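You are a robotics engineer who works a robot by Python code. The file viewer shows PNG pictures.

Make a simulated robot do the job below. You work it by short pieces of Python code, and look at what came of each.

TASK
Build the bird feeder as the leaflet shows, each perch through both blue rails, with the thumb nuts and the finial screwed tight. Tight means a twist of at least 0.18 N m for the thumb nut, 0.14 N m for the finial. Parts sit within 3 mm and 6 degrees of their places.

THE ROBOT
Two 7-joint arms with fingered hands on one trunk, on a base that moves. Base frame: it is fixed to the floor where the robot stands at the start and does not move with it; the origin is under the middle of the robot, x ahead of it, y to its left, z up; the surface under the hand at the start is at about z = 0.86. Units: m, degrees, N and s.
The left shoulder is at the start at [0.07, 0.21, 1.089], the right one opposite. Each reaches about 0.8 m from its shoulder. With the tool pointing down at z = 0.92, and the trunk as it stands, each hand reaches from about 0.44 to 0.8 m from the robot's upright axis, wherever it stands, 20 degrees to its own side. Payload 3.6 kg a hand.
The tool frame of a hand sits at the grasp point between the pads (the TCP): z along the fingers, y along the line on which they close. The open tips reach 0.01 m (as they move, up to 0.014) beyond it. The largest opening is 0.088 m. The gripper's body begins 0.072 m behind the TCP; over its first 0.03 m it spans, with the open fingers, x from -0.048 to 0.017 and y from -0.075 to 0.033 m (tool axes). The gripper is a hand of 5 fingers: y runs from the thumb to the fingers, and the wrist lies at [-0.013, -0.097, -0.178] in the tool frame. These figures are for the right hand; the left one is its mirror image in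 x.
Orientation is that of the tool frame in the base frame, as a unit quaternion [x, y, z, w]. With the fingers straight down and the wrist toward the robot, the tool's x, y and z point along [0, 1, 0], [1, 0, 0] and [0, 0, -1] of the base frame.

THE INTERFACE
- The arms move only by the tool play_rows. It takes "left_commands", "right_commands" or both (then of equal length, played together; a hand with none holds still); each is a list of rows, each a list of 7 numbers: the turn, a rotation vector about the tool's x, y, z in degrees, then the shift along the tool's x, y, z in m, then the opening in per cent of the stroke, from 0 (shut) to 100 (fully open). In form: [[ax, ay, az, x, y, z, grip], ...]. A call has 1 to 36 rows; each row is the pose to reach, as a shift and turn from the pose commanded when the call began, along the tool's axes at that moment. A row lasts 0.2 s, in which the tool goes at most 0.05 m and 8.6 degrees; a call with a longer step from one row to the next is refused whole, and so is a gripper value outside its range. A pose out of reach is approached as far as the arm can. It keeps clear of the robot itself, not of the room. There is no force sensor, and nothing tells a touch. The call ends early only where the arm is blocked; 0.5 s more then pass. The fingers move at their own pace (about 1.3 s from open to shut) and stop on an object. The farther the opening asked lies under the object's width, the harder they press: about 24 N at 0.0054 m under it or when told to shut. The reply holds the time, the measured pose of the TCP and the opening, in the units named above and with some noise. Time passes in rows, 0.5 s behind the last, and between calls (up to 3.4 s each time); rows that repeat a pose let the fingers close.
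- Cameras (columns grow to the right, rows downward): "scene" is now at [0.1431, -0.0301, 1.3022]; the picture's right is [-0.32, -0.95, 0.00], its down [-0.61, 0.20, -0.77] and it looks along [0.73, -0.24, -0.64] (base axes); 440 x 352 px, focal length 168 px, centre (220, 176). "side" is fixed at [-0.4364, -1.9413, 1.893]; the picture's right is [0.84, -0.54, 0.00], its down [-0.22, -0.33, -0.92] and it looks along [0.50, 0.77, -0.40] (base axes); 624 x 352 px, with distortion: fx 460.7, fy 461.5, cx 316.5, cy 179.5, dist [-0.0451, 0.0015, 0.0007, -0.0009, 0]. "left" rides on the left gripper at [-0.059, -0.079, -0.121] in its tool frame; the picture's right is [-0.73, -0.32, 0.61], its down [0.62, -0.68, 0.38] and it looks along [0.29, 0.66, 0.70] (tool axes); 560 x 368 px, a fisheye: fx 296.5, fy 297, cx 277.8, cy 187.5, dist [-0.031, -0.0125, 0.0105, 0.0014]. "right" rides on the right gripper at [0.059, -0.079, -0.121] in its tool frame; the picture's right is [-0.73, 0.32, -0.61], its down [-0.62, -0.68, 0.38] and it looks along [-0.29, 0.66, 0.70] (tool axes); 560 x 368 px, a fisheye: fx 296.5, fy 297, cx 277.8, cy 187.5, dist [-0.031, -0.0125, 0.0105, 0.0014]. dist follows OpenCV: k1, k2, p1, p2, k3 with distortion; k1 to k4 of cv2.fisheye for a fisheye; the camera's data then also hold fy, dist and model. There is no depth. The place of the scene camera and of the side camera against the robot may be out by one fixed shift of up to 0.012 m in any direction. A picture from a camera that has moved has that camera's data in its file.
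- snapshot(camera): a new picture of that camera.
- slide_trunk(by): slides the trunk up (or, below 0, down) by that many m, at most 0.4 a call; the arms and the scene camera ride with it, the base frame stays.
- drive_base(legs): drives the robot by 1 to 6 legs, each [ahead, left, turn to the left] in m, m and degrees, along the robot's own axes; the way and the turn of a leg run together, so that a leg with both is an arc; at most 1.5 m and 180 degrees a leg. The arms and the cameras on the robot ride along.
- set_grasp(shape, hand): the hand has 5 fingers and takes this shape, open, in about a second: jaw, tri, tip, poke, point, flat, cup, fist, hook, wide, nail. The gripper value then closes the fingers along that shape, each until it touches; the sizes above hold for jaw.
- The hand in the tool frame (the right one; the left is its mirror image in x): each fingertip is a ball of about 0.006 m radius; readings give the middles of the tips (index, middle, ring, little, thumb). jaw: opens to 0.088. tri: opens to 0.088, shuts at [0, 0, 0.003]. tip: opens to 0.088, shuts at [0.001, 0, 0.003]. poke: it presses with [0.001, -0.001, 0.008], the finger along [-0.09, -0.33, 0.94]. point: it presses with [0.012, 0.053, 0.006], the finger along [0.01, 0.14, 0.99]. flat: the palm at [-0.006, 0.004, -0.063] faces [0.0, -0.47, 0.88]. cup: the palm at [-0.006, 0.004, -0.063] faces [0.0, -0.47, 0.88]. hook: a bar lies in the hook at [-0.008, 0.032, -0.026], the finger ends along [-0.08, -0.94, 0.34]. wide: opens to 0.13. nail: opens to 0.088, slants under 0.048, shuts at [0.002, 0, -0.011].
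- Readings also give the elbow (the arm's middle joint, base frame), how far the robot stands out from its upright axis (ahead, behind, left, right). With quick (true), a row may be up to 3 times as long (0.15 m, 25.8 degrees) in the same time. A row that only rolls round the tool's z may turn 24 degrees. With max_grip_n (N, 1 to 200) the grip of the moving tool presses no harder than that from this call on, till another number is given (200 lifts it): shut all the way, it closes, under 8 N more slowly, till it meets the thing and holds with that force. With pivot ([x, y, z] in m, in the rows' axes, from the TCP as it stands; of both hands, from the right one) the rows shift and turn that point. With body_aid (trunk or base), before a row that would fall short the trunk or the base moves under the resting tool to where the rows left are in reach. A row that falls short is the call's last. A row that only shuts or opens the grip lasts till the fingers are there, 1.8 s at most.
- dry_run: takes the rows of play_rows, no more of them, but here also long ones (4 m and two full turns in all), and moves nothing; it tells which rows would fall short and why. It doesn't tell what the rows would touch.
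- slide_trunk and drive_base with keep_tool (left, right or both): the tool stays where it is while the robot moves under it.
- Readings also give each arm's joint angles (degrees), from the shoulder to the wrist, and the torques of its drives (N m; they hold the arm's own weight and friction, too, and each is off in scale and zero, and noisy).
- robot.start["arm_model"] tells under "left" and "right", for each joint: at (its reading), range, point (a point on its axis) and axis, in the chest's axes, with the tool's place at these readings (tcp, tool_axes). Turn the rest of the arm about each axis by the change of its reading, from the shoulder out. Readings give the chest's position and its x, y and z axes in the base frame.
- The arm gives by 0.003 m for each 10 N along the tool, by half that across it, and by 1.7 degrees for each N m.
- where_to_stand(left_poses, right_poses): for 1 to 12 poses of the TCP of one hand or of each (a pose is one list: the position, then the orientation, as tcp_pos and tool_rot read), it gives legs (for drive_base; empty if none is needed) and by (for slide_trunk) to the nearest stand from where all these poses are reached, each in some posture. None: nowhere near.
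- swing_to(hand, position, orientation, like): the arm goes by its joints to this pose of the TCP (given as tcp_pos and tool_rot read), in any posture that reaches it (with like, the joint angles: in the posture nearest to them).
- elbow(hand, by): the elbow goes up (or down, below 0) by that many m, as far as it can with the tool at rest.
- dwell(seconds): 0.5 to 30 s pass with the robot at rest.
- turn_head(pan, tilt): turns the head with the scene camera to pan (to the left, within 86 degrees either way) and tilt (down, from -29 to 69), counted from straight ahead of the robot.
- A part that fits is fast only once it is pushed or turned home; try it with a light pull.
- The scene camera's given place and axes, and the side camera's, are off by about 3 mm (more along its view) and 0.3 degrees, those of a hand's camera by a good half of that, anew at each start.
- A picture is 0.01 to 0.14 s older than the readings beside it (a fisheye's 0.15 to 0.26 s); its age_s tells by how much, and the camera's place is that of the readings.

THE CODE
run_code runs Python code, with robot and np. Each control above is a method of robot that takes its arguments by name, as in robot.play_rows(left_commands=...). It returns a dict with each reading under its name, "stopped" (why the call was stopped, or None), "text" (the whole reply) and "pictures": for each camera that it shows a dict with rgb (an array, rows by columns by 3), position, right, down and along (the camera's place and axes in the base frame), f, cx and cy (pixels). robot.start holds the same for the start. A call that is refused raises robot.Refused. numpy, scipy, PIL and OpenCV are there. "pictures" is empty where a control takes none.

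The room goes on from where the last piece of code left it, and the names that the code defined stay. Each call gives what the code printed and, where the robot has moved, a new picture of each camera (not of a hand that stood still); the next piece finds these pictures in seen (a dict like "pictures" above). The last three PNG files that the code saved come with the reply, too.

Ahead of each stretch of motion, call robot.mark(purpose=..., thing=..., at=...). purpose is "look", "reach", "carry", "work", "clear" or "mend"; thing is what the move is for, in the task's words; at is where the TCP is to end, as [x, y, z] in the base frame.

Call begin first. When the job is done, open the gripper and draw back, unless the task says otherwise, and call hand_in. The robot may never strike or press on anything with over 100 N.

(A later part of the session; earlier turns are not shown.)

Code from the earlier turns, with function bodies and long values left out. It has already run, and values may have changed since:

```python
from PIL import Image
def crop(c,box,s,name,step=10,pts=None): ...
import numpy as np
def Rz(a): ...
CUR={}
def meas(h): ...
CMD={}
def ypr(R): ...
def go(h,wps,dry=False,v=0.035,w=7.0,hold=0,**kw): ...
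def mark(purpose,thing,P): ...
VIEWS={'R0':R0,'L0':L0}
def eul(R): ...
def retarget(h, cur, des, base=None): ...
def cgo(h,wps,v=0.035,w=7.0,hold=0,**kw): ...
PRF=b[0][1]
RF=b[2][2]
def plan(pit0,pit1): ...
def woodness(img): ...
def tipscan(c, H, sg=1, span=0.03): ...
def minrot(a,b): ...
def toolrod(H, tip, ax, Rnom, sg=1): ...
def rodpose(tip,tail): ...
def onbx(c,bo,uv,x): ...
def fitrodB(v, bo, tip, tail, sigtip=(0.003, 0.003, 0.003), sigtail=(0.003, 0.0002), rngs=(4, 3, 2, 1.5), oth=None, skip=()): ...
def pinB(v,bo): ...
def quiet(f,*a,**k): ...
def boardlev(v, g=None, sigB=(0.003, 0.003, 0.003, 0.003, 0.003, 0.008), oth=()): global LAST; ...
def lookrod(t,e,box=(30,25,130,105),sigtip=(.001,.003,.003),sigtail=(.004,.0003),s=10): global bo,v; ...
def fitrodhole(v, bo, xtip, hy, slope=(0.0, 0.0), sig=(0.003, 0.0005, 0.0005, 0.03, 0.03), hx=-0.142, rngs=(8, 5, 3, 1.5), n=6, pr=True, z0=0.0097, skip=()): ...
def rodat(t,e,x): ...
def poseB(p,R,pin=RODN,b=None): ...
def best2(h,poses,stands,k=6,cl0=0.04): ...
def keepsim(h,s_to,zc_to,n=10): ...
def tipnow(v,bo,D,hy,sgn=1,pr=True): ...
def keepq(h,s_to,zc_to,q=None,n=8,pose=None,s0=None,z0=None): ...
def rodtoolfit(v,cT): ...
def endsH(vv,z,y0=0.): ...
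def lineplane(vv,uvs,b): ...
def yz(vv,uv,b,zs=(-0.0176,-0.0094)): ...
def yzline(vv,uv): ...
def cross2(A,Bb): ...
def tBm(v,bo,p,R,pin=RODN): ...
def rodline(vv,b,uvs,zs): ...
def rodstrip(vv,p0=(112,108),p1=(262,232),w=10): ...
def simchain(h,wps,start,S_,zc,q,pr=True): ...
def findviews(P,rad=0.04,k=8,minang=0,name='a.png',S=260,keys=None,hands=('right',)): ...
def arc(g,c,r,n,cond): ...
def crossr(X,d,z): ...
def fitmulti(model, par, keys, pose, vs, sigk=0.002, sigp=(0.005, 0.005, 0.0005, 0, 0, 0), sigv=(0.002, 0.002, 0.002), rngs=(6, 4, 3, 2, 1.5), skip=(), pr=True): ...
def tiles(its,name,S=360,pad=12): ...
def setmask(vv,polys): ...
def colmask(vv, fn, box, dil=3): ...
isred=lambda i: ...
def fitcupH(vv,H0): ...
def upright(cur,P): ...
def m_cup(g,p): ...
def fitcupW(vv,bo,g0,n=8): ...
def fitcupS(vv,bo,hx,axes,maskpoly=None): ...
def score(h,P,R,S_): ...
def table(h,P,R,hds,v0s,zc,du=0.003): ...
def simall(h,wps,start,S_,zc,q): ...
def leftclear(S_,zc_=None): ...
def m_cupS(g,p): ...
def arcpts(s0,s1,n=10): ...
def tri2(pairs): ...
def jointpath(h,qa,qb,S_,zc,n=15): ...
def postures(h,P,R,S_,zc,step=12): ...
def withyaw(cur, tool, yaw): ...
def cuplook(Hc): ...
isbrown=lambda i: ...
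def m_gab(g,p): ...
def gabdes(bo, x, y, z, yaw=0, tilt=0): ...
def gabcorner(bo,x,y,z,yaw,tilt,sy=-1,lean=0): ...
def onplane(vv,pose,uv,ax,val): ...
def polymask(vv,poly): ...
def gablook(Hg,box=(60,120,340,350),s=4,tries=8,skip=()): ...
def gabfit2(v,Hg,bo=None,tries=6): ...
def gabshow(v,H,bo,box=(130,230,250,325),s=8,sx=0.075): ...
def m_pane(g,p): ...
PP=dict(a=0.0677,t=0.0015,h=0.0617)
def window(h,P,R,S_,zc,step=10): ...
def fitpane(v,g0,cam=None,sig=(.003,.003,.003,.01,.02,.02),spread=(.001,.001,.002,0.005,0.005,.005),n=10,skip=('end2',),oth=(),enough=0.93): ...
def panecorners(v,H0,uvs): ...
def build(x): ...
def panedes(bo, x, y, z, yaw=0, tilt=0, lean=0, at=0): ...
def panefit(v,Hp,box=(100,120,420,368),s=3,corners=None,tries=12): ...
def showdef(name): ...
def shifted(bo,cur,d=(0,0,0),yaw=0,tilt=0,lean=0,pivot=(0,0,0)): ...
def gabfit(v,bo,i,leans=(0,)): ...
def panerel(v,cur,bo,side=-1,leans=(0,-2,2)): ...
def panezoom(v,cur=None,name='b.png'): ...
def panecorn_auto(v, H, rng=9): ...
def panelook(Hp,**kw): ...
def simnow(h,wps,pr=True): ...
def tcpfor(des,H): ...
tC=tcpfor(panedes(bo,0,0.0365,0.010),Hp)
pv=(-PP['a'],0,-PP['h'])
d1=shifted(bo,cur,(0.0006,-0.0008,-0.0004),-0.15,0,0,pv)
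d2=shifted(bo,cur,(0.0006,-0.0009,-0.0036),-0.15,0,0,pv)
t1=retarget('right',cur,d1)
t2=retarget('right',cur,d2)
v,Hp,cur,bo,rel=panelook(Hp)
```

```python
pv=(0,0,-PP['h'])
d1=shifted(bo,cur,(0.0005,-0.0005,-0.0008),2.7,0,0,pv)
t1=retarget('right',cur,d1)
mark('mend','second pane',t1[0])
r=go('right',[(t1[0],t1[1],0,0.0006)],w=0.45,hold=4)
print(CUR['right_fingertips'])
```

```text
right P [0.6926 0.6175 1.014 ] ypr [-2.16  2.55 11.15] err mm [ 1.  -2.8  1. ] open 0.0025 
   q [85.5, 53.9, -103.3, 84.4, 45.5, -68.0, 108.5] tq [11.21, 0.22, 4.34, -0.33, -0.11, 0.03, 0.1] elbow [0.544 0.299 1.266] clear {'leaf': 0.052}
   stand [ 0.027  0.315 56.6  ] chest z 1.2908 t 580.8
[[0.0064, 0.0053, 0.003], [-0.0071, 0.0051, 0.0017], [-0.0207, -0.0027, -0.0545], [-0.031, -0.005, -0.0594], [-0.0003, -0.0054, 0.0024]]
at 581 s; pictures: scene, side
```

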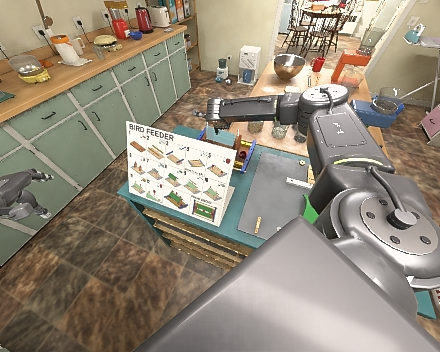

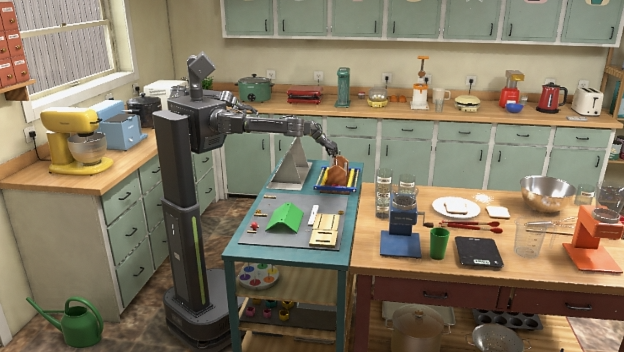

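```python
v,Hp,cur,bo,rel=panelook(Hp); e_=panerel(v,cur,bo,side=1,leans=(0,-2,2)); panezoom(v)
```

```text
v163 in hand [ -6.5   0.7 -16.4] good 0.96
   board [0.7298 0.6095 0.877 ] [89.24 -0.08 -0.14] good 0.86 n 666
 rel mm [[-68.7, 40.04, 80.29], [66.55, 33.7, 80.58]] ypr [-2.68 -0.12  0.15]
   pane axes in tool [0.981 0.022 0.193] [ 0.192  0.047 -0.98 ]
   end -1 gap, off groove(+near), above rib [0.61 3.7  0.09] good 0.80 gable [-75.1   0.3  -1.3] [ 0.43 -0.38  0.03]
   end 1 gap, off groove(+near), above rib [ 2.13 -2.44  0.51] good 0.75 gable [75.1 -0.1 -1.3] [-0.11  0.11 -0.04]
at 581 s; pictures: a.png, b.png
```

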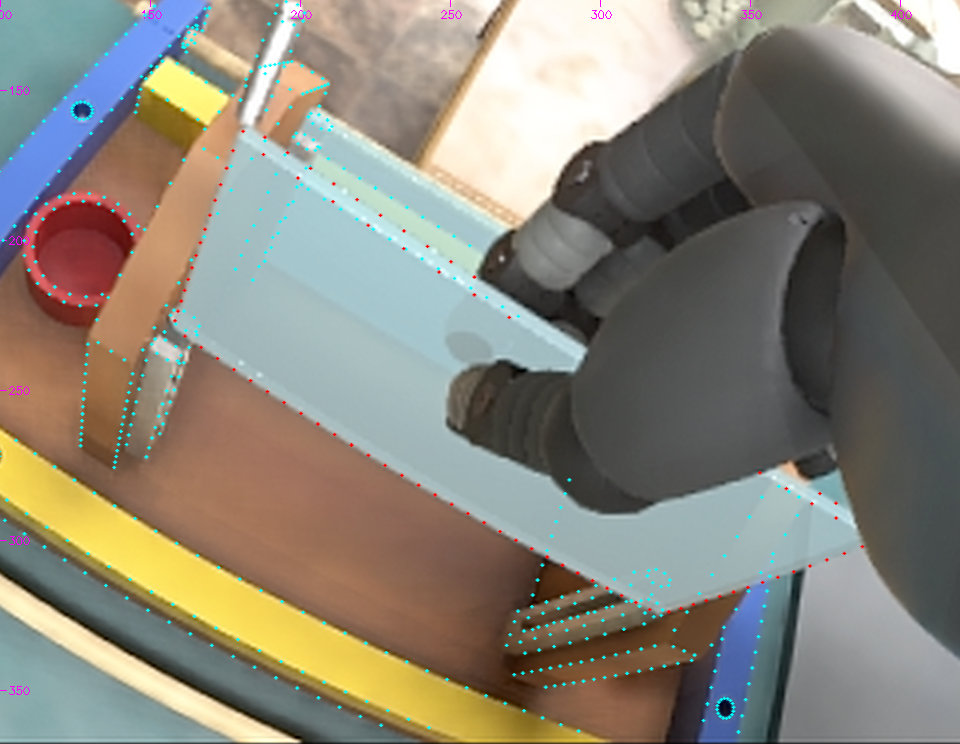

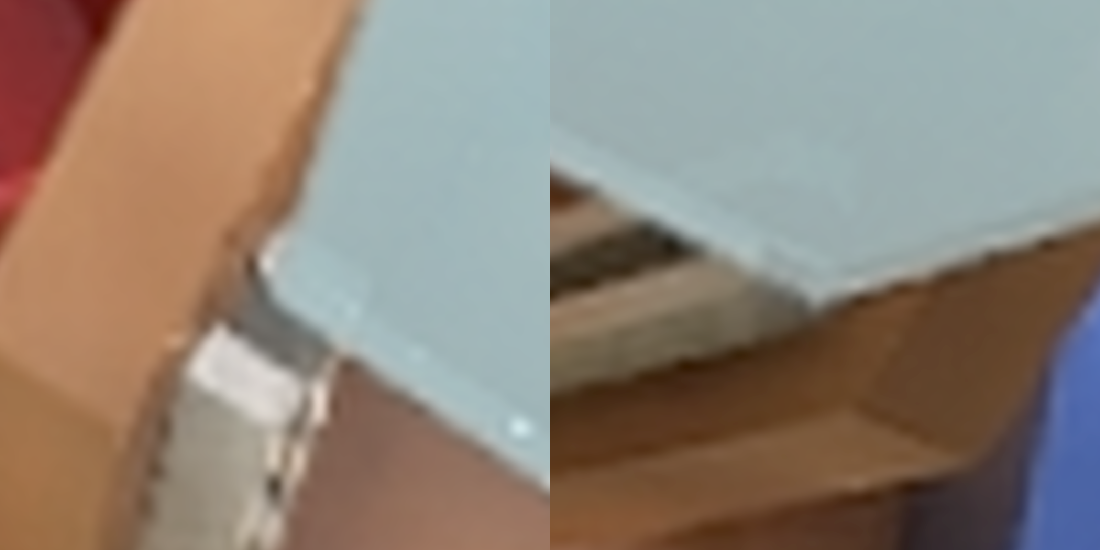

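```python
for i in range(5):
    P0,R0_=CMD['right']
    r=go('right',[(P0+[0,0,0.0005],Rz(0.7 if i<3 else 0)@R0_,0,0.0003)],w=0.4,hold=2)
    v,Hp,cur,bo,rel=panelook(Hp); e_=panerel(v,cur,bo,side=1,leans=(0,))
    if abs(e_[0][1])<1.2 or abs(e_[1][1])<1.0 or e_[0][1]<0: break
panezoom(v)
```

```text
right P [0.6931 0.6177 1.0142] ypr [-1.8   2.53 11.29] err mm [ 1.5 -2.7  0.7] open 0.0025 
   q [85.5, 54.1, -103.3, 84.4, 45.6, -67.7, 108.0] tq [12.16, 0.8, 4.83, -0.62, -0.23, 0.14, 0.08] elbow [0.546 0.296 1.268] clear {'leaf': 0.053}
   stand [ 0.027  0.315 56.6  ] chest z 1.2908 t 582.1
v164 in hand [ -6.7   0.4 -16.4] good 0.96
   board [0.73   0.6111 0.8763] [89.3  -0.03 -0.13] good 0.86 n 667
 rel mm [[-68.57, 39.97, 80.41], [66.68, 33.76, 80.9]] ypr [-2.63 -0.21 -0.13]
   pane axes in tool [0.981 0.03  0.193] [ 0.191  0.04  -0.981]
   end -1 gap, off groove(+near), above rib [0.76 3.78 0.22] good 0.77 gable [-75.2   0.2  -1.3] [ 0.37 -0.33  0.1 ]
   end 1 gap, off groove(+near), above rib [ 2.11 -2.25  0.8 ] good 0.74 gable [75.2  0.  -1.4] [0.   0.14 0.09]
at 582 s; pictures: scene, side, a.png, b.png
```

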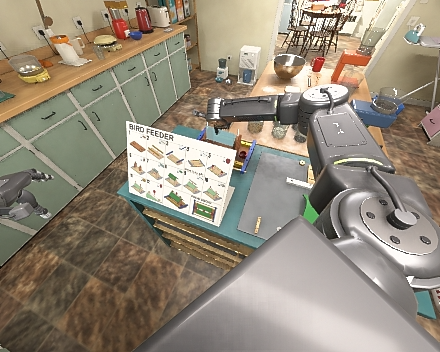

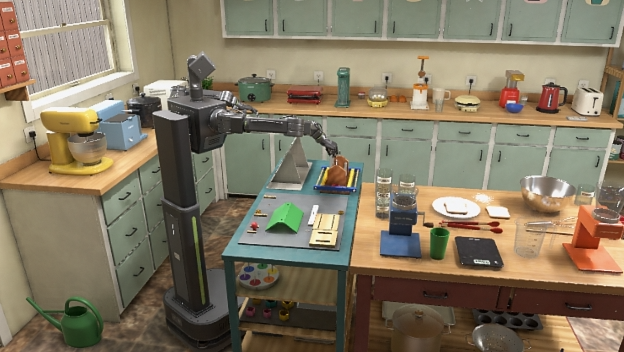

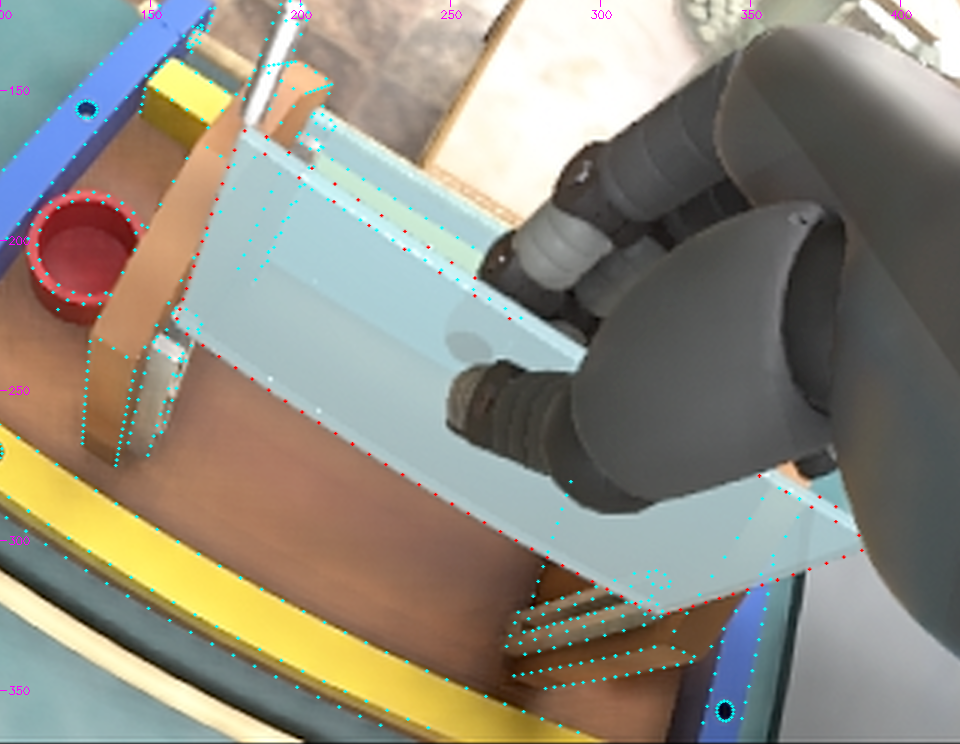

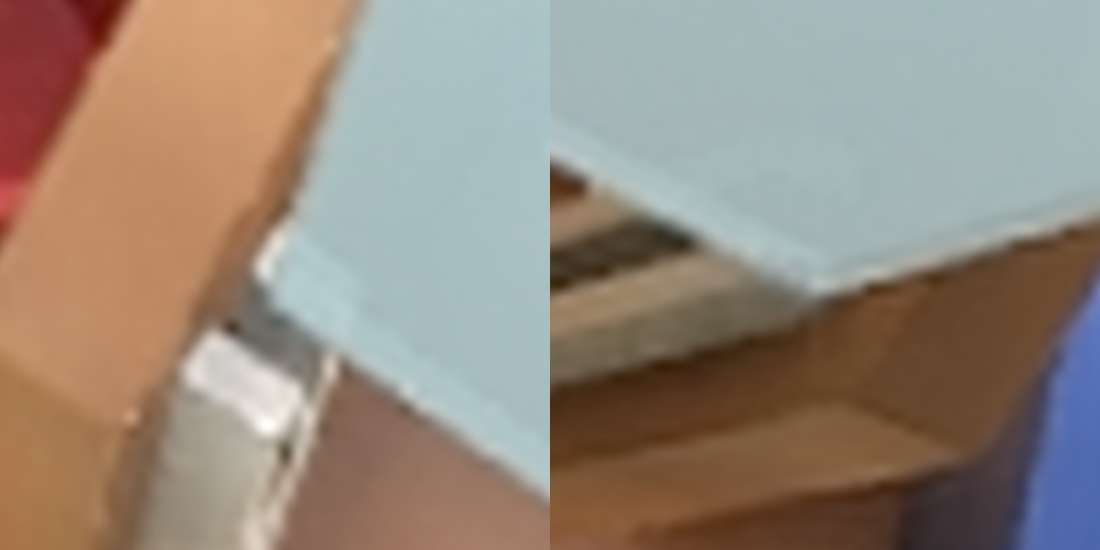

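```python
for i in range(4):
    P0,R0_=CMD['right']
    r=go('right',[(P0+[0,0,0.0005],Rz(0.6 if i<2 else 0)@R0_,0,0.0003)],w=0.4,hold=2)
    v,Hp,cur,bo,rel=panelook(Hp); e_=panerel(v,cur,bo,side=1,leans=(0,))
    if abs(e_[0][1])<0.0015 or abs(e_[1][1])<0.001 or e_[0][1]<0 or e_[1][1]>0: break
panezoom(v)
```

```text
right P [0.6928 0.6178 1.0145] ypr [-1.29  2.64 11.13] err mm [ 1.2 -2.6  0.5] open 0.0014 
   q [85.6, 54.3, -103.2, 84.6, 45.6, -67.5, 107.5] tq [13.23, -0.16, 5.25, -0.25, -0.52, 0.08, 0.18] elbow [0.547 0.292 1.265] clear {'leaf': 0.054}
   stand [ 0.027  0.315 56.6  ] chest z 1.2915 t 582.9
v165 in hand [ -6.7   0.5 -16.1] good 0.95
   board [0.7297 0.6113 0.8755] [89.34 -0.06 -0.13] good 0.87 n 670
 rel mm [[-68.63, 38.88, 80.32], [66.69, 34.39, 80.73]] ypr [-1.9  -0.18  0.26]
   pane axes in tool [0.981 0.026 0.191] [ 0.19   0.047 -0.981]
   end -1 gap, off groove(+near), above rib [0.47 2.46 0.16] good 0.78 gable [-74.9   0.4  -1.3] [ 0.22 -0.44  0.02]
   end 1 gap, off groove(+near), above rib [ 2.12 -1.74  0.67] good 0.75 gable [75.3 -0.  -1.3] [ 0.01  0.06 -0.02]
right P [0.6928 0.6186 1.0157] ypr [-0.45  2.98 11.12] err mm [ 1.2 -1.7  1.2] open 0.0012 
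   q [85.6, 54.6, -103.3, 85.0, 45.1, -66.9, 107.1] tq [13.82, 0.94, 5.55, -0.41, -0.5, 0.07, 0.14] elbow [0.54  0.294 1.269] clear {'leaf': 0.054}
   stand [ 0.027  0.315 56.6  ] chest z 1.2915 t 583.8
v166 in hand [ -5.8   0.9 -15.6] good 0.97
   board [0.7299 0.6111 0.876 ] [89.41 -0.09 -0.16] good 0.86 n 662
 rel mm [[-68.95, 32.55, 82.25], [66.36, 36.83, 79.62]] ypr [ 1.81  1.11 -0.54]
   pane axes in tool [ 0.977 -0.026  0.212] [ 0.213  0.038 -0.976]
   end -1 gap, off groove(+near), above rib [ 0.14 -3.83  2.12] good 0.82 gable [-74.8   0.4  -1.4] [ 0.44 -0.46  0.11]
   end 1 gap, off groove(+near), above rib [ 2.4   0.81 -0.56] good 0.73 gable [75.3  0.  -1.3] [-0.    0.05  0.06]
at 584 s; pictures: scene, side, a.png, b.png
```

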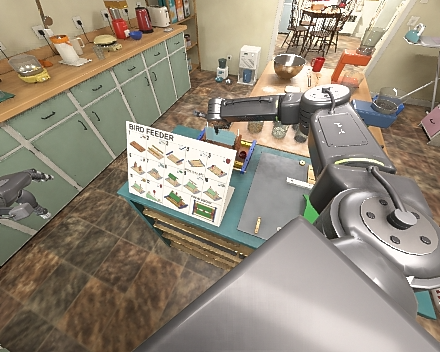

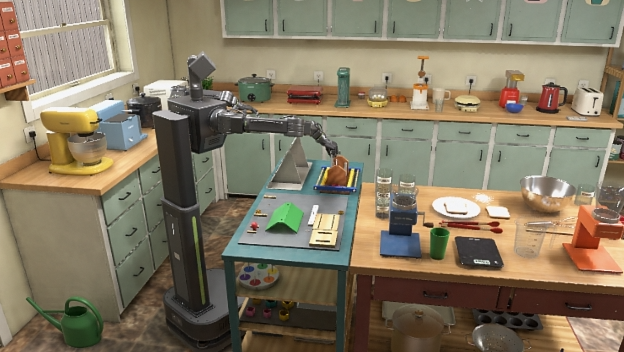

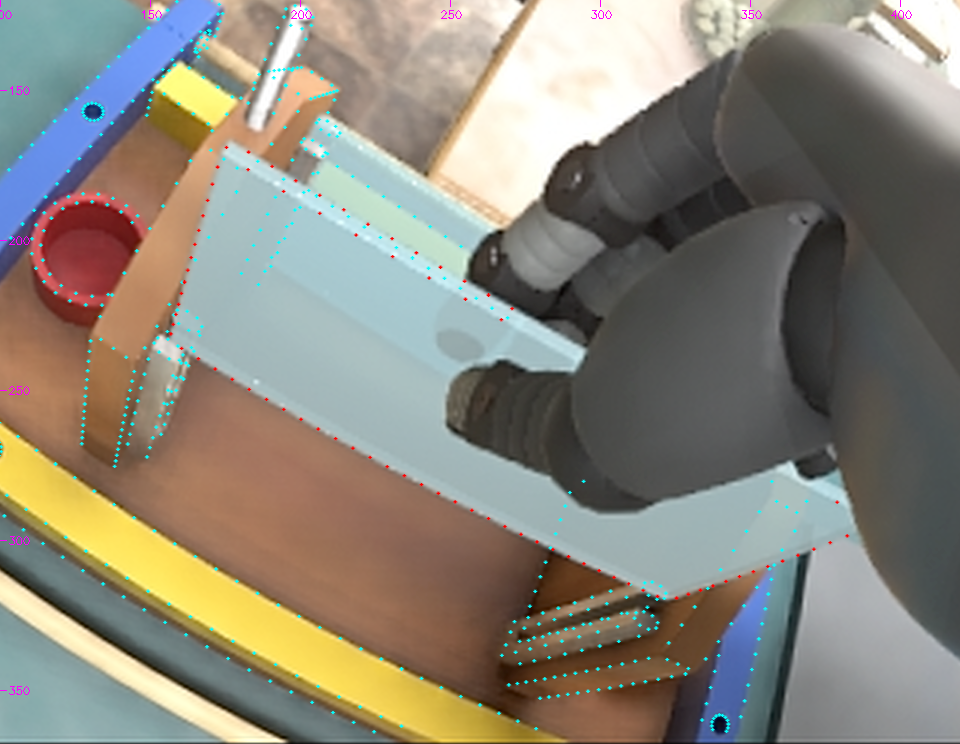

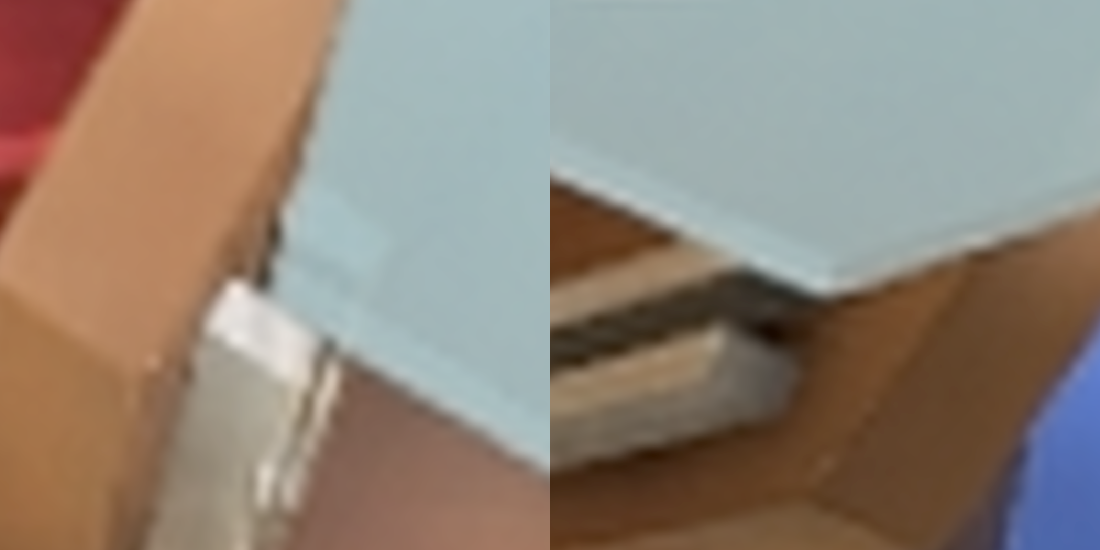

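```python
d1=shifted(bo,cur,(0.0005,0,-0.0004),0,0.7,0,(-PP['a'],0,-PP['h']))
d2=shifted(bo,d1,(0.0005,0.0,0.0),-1.6,0,0,(PP['a'],0,-PP['h']))
t1=retarget('right',cur,d1); t2=retarget('right',cur,d2)
r=go('right',[(t1[0],t1[1],0,0.0006),(t2[0],t2[1],0,0.0007)],w=0.5,hold=4)
v,Hp,cur,bo,rel=panelook(Hp); e_=panerel(v,cur,bo,side=1,leans=(0,-2)); panezoom(v)
```

```text
right P [0.6903 0.6214 1.0136] ypr [-1.83  2.57 10.52] err mm [ 0.3 -0.8  0.4] open 0.0006 
   q [86.6, 53.1, -104.9, 83.9, 46.5, -67.9, 108.4] tq [14.01, 0.15, 5.55, -0.35, -0.5, 0.01, 0.16] elbow [0.543 0.302 1.276] clear {'leaf': 0.052}
   stand [ 0.027  0.315 56.6  ] chest z 1.2917 t 586.7
v167 in hand [ -5.9   1.  -15.5] good 0.99
   board [0.7291 0.6107 0.876 ] [89.28 -0.06 -0.12] good 0.84 n 663
 rel mm [[-67.22, 40.94, 81.32], [68.03, 36.19, 77.21]] ypr [-2.01  1.74  0.67]
   pane axes in tool [0.977 0.016 0.214] [ 0.213  0.054 -0.976]
   end -1 gap, off groove(+near), above rib [1.87 4.63 1.18] good 0.72 gable [-74.9   0.3  -1.4] [ 0.39 -0.38  0.09]
   end 1 gap, off groove(+near), above rib [ 0.86  0.14 -2.9 ] good 0.74 gable [75.5 -0.  -1.3] [-0.1  -0.03  0.04]
at 587 s; pictures: scene, right, side, a.png, b.png
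```

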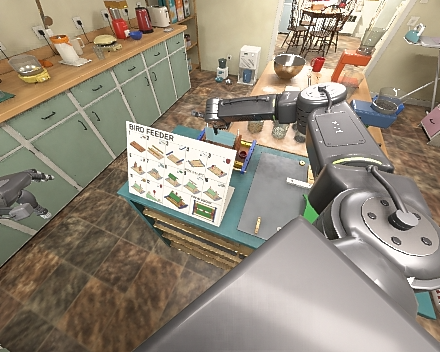

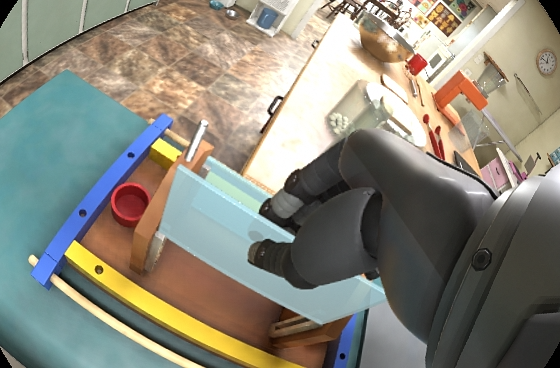

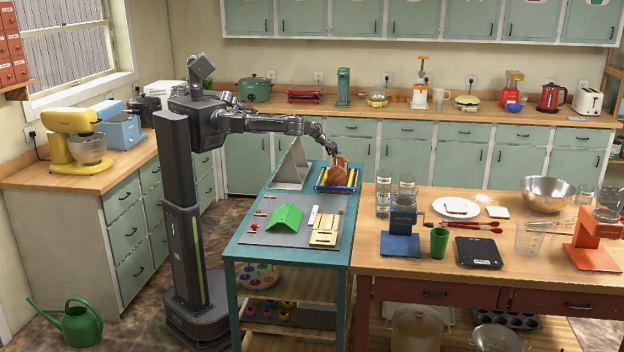

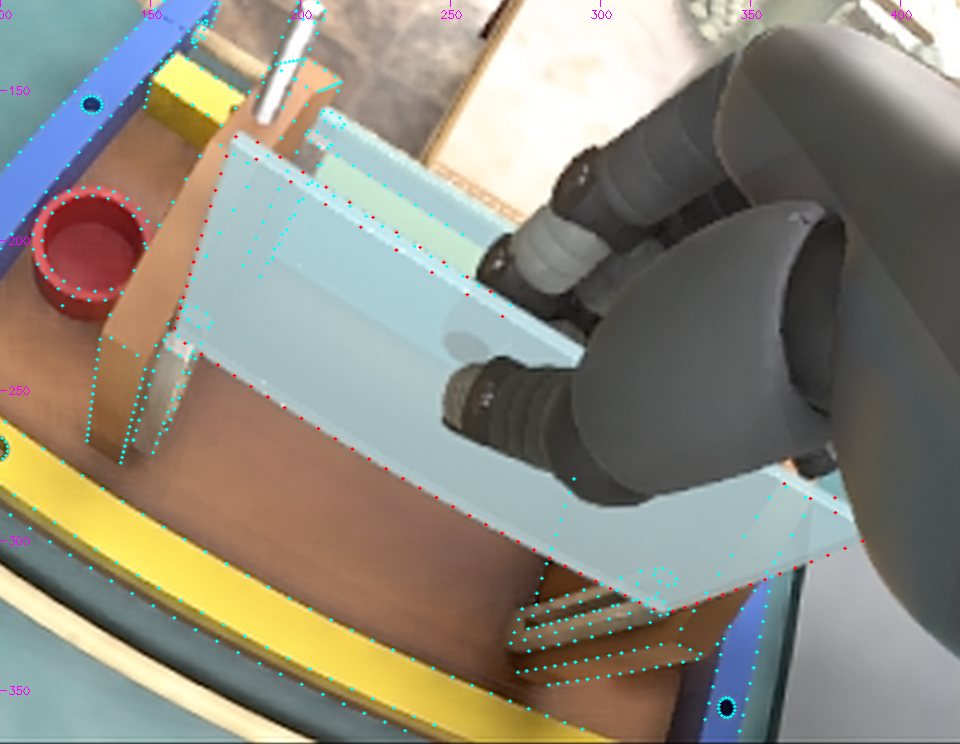

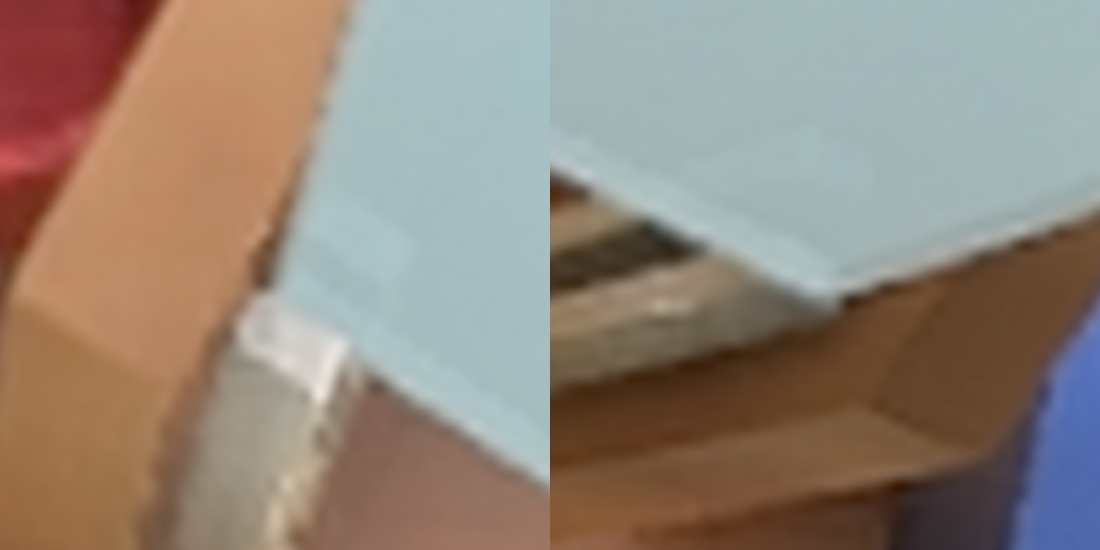

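```python
d1=shifted(bo,cur,(0.0002,0,-0.0016),0.5,-0.45,0,(PP['a'],0,-PP['h']))
d2=shifted(bo,d1,(0.0,0.0,-0.0003),1.7,0,0,(PP['a'],0,-PP['h']))
t1=retarget('right',cur,d1); t2=retarget('right',cur,d2)
r=go('right',[(t1[0],t1[1],0,0.0008),(t2[0],t2[1],0,0.0004)],w=0.4,hold=4)
v,Hp,cur,bo,rel=panelook(Hp); e_=panerel(v,cur,bo,side=1,leans=(0,-2)); panezoom(v)
```

```text
right P [0.6917 0.6201 1.0118] ypr [ 0.11  2.62 11.05] err mm [-0.5 -1.7  1. ] open 0.0009 
   q [86.3, 54.1, -104.9, 84.4, 45.9, -65.9, 107.1] tq [13.89, 0.43, 5.14, -0.83, -0.52, 0.1, 0.1] elbow [0.546 0.295 1.274] clear {'leaf': 0.053}
   stand [ 0.027  0.315 56.6  ] chest z 1.2917 t 589.6
v168 in hand [ -6.6   1.  -15.6] good 0.98
   board [0.7286 0.6107 0.8764] [89.29 -0.   -0.13] good 0.83 n 664
 rel mm [[-66.63, 34.95, 76.5], [68.76, 36.69, 77.69]] ypr [ 0.73 -0.5   0.37]
   pane axes in tool [0.983 0.003 0.183] [ 0.182  0.047 -0.982]
   end -1 gap, off groove(+near), above rib [ 2.36 -1.33 -3.67] good 0.80 gable [-74.8   0.4  -1.4] [ 0.31 -0.45  0.18]
   end 1 gap, off groove(+near), above rib [ 0.13  0.79 -2.52] good 0.74 gable [75.3  0.1 -1.3] [-0.06  0.14  0.23]
at 590 s; pictures: scene, side, a.png, b.png
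```

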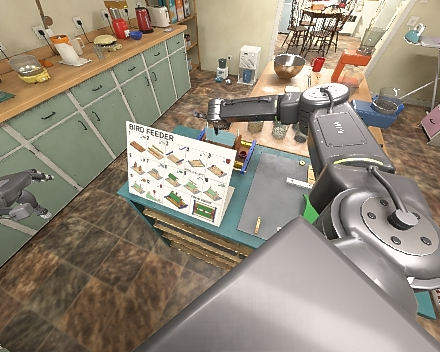

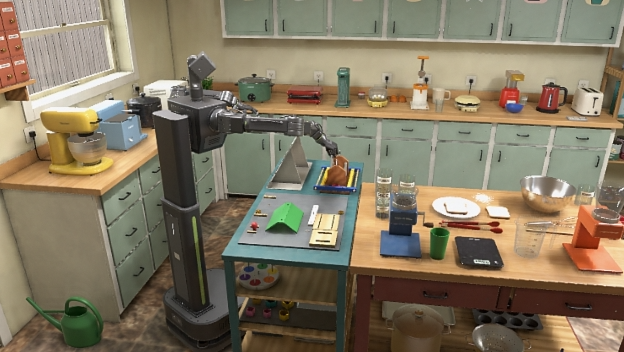

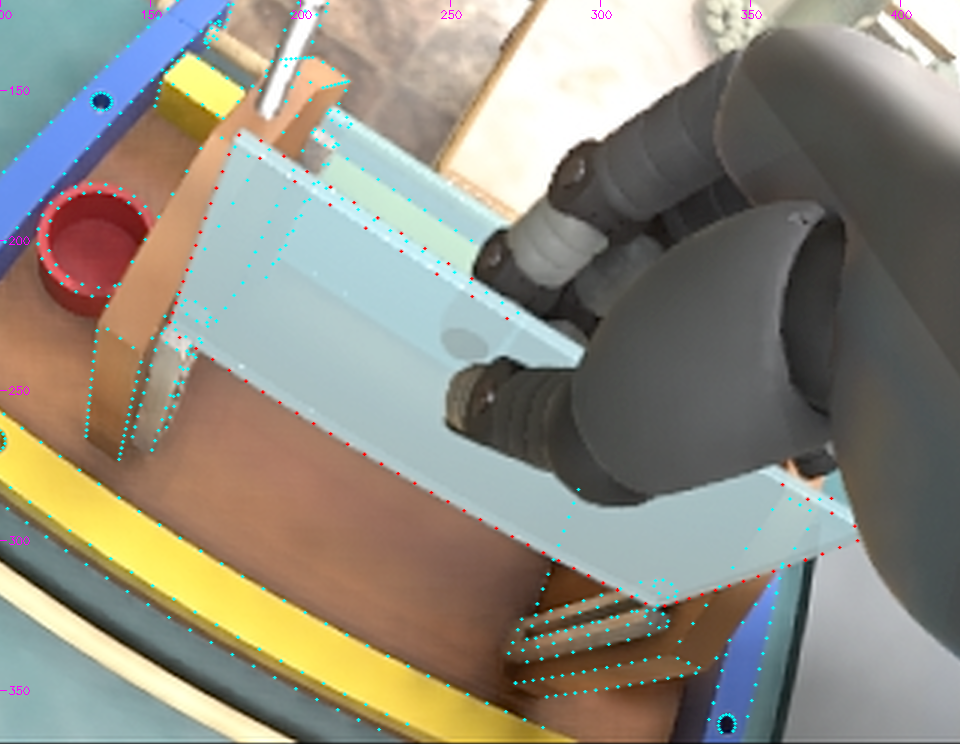

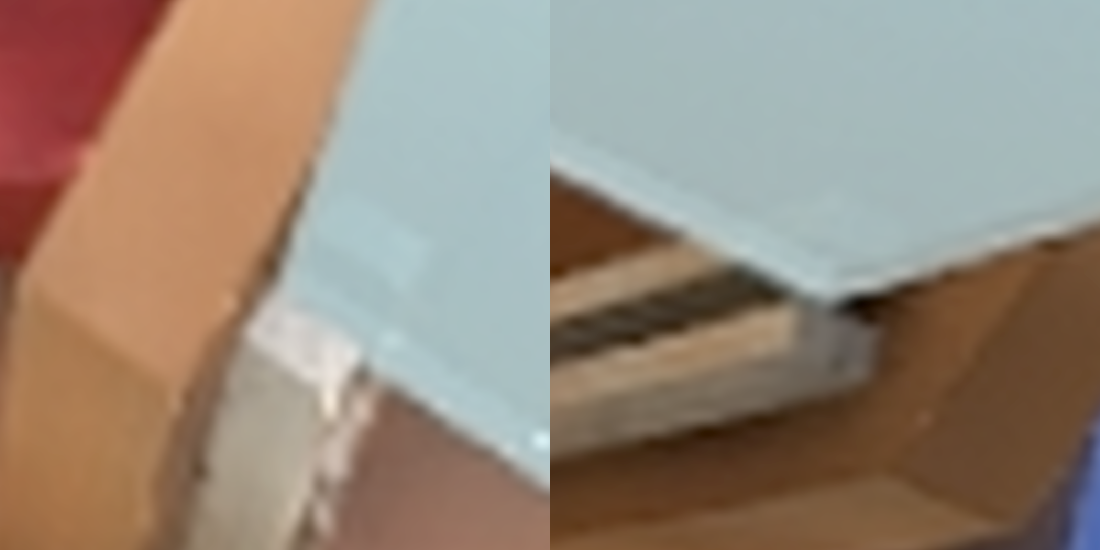

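```python
d1=panedes(bo,0.0002,0.0362,0.062,-0.1,-0.1,0.5); d2=panedes(bo,0.0002,0.0362,0.0135,-0.1,-0.1,0.5)
t1=retarget('right',cur,d1); t2=retarget('right',cur,d2)
t1=(t1[0],Rz(-1.3)@t1[1]); t2=(t2[0],Rz(-1.3)@t2[1])
for t in (CMD['right'],t1,t2): print(t[0].round(4),ypr(t[1]).round(2))
o=simnow('right',[(t2[0],t2[1],0)])
mark('carry','second pane',t2[0])
r=cgo('right',[(t1[0],t1[1],0,0.004),(t2[0],t2[1],0,0.006)],hold=3)
v,Hp,cur,bo,rel=panelook(Hp); e_=panerel(v,cur,bo,side=1,leans=(0,))
```

```text
[0.6922 0.6218 1.0108] [ 0.24  2.61 10.78]
[0.6922 0.6213 0.9963] [-1.88  2.48 10.38]
[0.6923 0.6213 0.9478] [-1.88  2.48 10.38]
     [0.692 0.621 0.948] [-2.  2. 10.] [  79.   48. -107.   76.   43.  -61.  112.] [18, 0.027, 'leaf', 0.0]
right P [0.6926 0.6199 0.9486] ypr [-1.95  2.71 10.59] err mm [ 0.3 -1.4  0.8] open 0.0002 
   q [78.4, 49.7, -104.9, 77.2, 41.8, -61.7, 112.3] tq [14.43, 1.61, 4.86, -0.72, -0.51, 0.02, 0.1] elbow [0.534 0.316 1.242] clear {'leaf': 0.026}
   stand [ 0.027  0.315 56.6  ] chest z 1.2917 t 593.3
v169 in hand [ -7.6   0.  -17.8] good 0.91
   board [0.7287 0.6108 0.8753] [89.23 -0.01 -0.13] good 0.88 n 612
 rel mm [[-69.77, 36.09, 16.41], [65.62, 36.19, 15.08]] ypr [0.04 0.56 0.05]
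   pane axes in tool [ 0.981 -0.02   0.191] [ 0.192  0.043 -0.981]
   end -1 gap, off groove(+near), above rib [ -0.63  -0.15 -63.92] good 0.78 gable [-75.5   0.1  -1.2] [ 0.28 -0.14  0.12]
   end 1 gap, off groove(+near), above rib [  3.27   0.35 -65.  ] good 0.80 gable [75.5 -0.2 -1.4] [0.05 0.01 0.04]
at 593 s; pictures: scene, right, side, a.png
```

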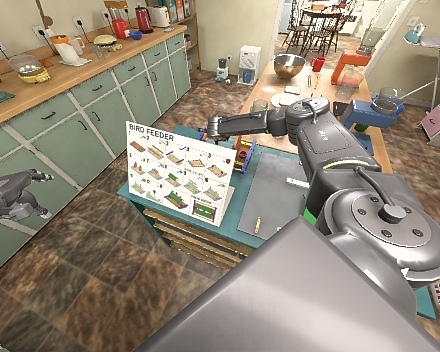

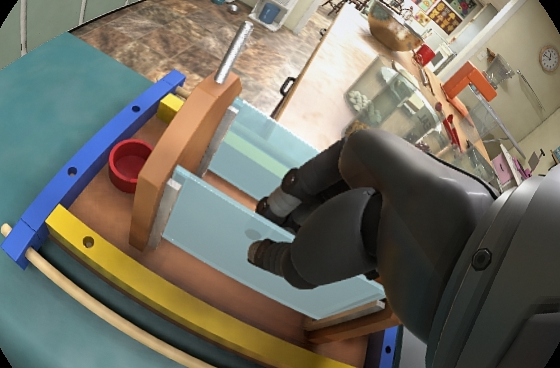

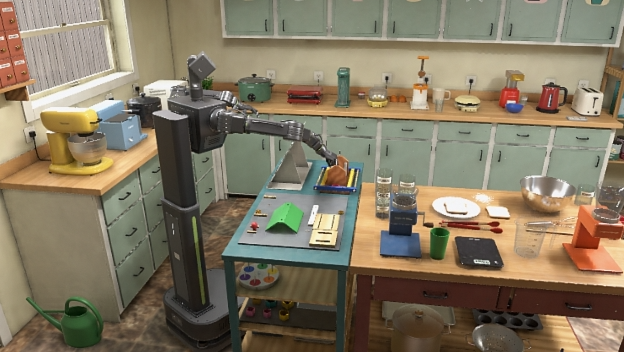

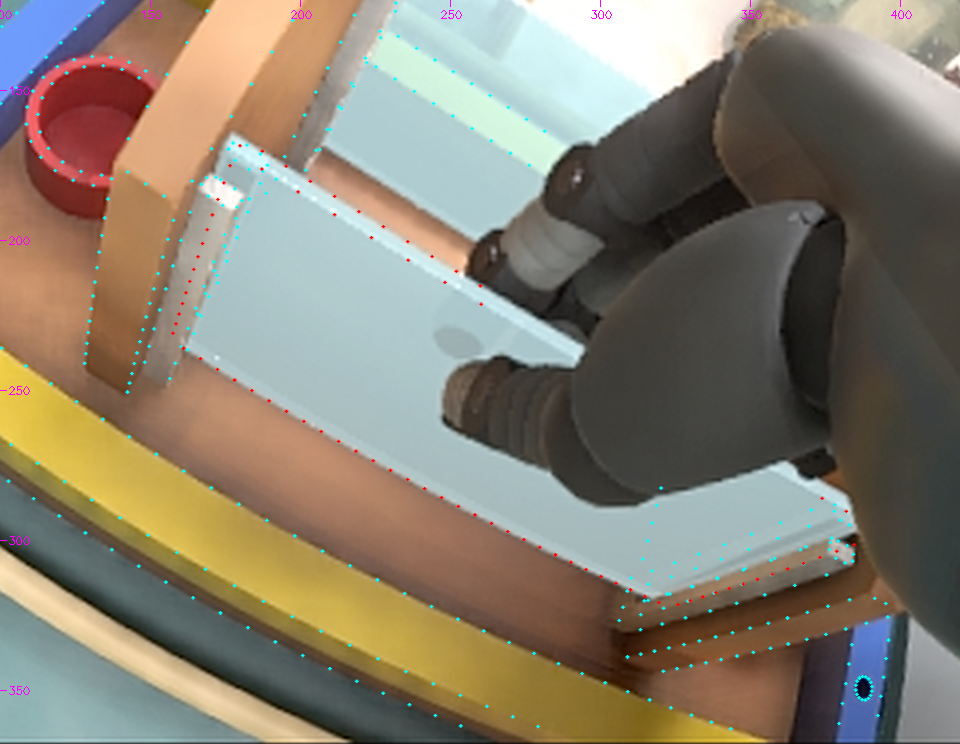

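```python
P0,R0_=CMD['right']
mark('work','second pane',P0-[0,0,0.0055])
r=go('right',[(P0-[0,0,0.0058],R0_,0,0.0018)],hold=3)
v,Hp,cur,bo,rel=panelook(Hp); e_=panerel(v,cur,bo,side=1,leans=(0,))
# top corners on the planes of the two panes
crop(VIEWS[v],(150,80,270,260),5,'b.png',20)
```

```text
right P [0.6922 0.6205 0.947 ] ypr [-1.95  2.71 10.59] err mm [-0.  -0.8  5. ] open 0.0013 
   q [78.0, 49.3, -104.7, 76.5, 41.5, -61.3, 112.4] tq [9.79, 0.78, 2.86, 0.06, 0.22, 0.04, 0.07] elbow [0.535 0.316 1.235] clear {'leaf': 0.025}
   stand [ 0.027  0.315 56.6  ] chest z 1.2916 t 595.2
v170 in hand [ -8.8   1.2 -17.5] good 0.91
   board [0.7286 0.6099 0.8765] [89.25 -0.04 -0.13] good 0.87 n 604
 rel mm [[-69.68, 35.81, 13.25], [65.72, 35.12, 13.19]] ypr [-0.29  0.02  0.33]
   pane axes in tool [ 0.983 -0.014  0.185] [ 0.186  0.051 -0.981]
   end -1 gap, off groove(+near), above rib [ -0.87  -0.39 -67.17] good 0.77 gable [-75.2   0.1  -1.2] [ 0.26 -0.23  0.25]
   end 1 gap, off groove(+near), above rib [  3.01  -0.27 -66.82] good 0.76 gable [75.4 -0.7 -1.4] [ 0.11 -0.02  0.07]
at 595 s; pictures: scene, side, a.png, b.png
```

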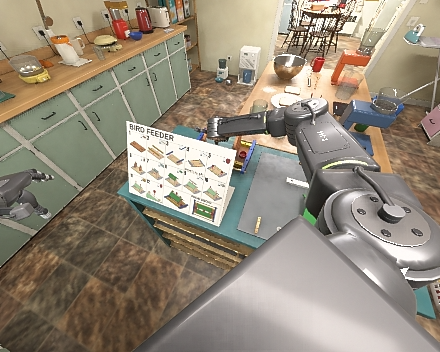

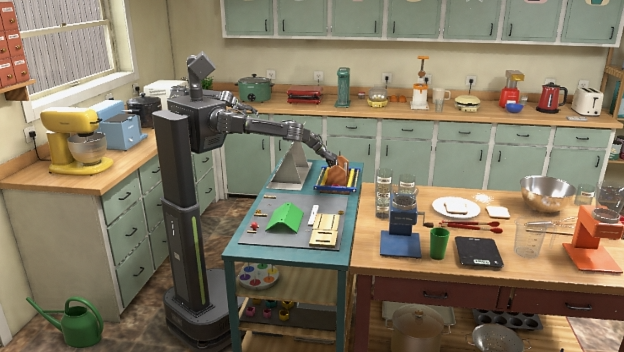

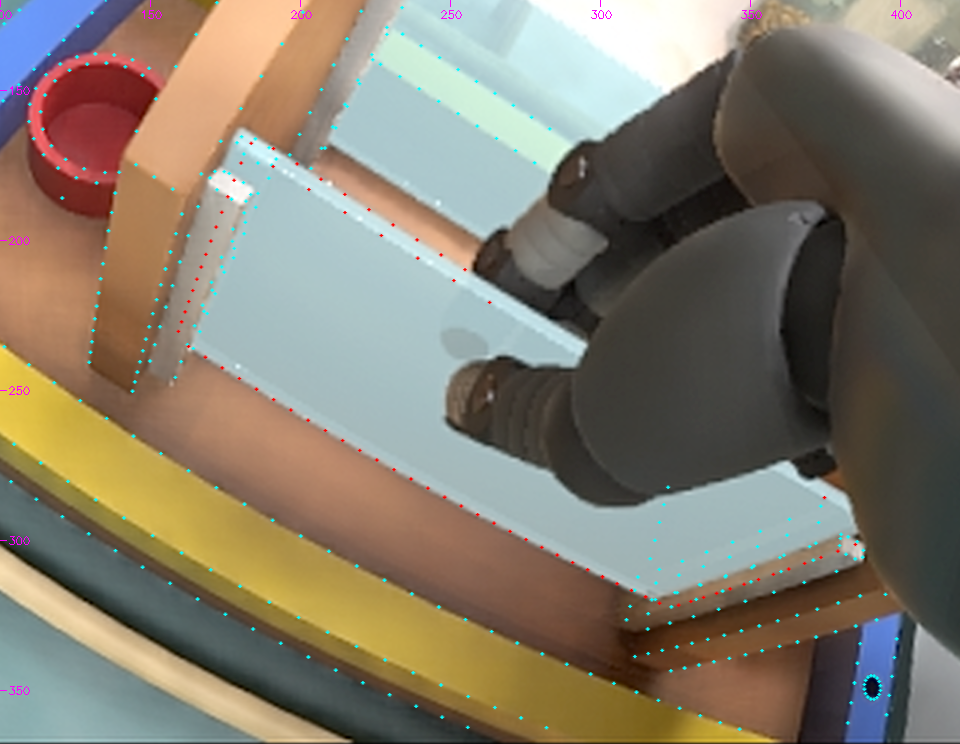

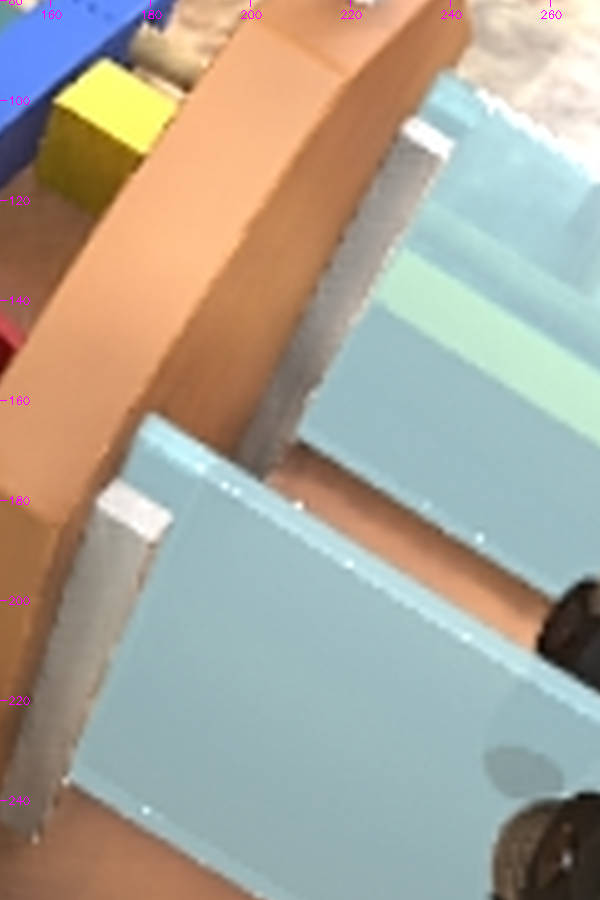

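```python
print(PRF,RF[0],eul(RF[1]))
ims=[VIEWS[k]['rgb'] for k in ('v105','v107','v126','v129')]
Image.fromarray(np.concatenate([np.concatenate(ims[:2],1),np.concatenate(ims[2:],1)],0)).save('a.png')
am=robot.start['arm_model']
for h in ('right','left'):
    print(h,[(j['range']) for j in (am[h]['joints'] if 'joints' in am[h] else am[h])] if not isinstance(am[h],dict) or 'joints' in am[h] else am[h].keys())
print(CUR['left_joint angles'],meas('left')[0],ypr(meas('left')[1]),CUR['left_opening'])
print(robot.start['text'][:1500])
showdef('m_roof'); showdef('ik'); showdef('margin')
```

```text
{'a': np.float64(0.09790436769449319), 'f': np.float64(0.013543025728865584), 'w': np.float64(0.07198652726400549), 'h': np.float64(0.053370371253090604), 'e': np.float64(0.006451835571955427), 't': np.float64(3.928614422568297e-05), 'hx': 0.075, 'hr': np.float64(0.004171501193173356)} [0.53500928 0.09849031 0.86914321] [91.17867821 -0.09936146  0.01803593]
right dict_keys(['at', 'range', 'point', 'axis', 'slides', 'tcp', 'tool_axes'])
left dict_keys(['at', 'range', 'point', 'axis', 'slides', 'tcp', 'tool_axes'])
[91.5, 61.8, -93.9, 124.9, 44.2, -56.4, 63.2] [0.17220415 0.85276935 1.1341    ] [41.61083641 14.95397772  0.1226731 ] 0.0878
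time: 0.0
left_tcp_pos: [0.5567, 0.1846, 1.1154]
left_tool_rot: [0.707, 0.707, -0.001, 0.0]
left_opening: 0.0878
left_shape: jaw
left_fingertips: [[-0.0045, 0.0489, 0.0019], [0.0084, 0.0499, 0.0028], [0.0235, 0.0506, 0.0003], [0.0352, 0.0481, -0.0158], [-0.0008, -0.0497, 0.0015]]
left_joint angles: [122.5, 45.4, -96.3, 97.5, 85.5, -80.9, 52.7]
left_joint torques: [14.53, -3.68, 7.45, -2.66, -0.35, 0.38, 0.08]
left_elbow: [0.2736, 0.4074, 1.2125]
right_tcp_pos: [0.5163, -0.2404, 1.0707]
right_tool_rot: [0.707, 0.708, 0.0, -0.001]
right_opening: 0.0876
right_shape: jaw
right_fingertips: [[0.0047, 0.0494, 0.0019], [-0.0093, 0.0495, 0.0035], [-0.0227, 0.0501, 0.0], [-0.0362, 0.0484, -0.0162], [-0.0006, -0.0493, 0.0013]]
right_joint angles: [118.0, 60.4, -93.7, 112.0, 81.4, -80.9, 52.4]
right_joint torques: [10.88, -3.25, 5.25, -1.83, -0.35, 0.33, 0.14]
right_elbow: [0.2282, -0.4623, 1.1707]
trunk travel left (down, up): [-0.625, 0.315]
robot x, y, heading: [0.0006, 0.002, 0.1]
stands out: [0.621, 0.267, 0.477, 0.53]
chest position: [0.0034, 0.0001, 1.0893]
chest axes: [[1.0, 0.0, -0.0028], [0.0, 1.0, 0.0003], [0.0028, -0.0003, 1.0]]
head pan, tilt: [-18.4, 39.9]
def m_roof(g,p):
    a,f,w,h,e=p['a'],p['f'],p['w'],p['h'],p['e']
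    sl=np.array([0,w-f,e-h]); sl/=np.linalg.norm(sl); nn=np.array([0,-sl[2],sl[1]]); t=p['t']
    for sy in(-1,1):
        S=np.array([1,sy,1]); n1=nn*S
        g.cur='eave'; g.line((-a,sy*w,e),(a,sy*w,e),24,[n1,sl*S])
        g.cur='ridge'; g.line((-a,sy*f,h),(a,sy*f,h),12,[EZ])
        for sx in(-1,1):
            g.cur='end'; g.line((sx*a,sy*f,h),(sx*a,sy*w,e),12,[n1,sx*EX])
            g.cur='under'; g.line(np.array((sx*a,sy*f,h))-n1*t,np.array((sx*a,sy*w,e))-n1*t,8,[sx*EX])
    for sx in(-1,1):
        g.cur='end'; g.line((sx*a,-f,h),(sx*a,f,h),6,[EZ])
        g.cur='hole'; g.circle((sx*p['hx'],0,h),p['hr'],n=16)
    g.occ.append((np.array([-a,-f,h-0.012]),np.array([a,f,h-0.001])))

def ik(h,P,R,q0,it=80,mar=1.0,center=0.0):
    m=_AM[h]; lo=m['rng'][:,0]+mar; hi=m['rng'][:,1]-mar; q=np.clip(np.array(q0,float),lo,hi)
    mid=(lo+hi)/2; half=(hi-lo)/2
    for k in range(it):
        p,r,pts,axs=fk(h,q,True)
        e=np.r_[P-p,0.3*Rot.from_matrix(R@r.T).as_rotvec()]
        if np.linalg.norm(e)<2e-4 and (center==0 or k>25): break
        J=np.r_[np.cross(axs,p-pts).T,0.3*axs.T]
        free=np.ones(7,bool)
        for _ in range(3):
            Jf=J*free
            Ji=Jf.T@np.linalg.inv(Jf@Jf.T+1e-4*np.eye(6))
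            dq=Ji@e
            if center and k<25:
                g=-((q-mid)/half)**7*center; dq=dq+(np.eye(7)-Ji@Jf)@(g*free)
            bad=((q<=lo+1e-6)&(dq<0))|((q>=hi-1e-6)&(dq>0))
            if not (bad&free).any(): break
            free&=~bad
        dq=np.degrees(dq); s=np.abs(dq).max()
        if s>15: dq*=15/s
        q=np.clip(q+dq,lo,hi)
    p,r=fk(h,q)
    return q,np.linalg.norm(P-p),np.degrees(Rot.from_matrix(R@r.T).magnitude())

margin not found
at 595 s; pictures: a.png
```

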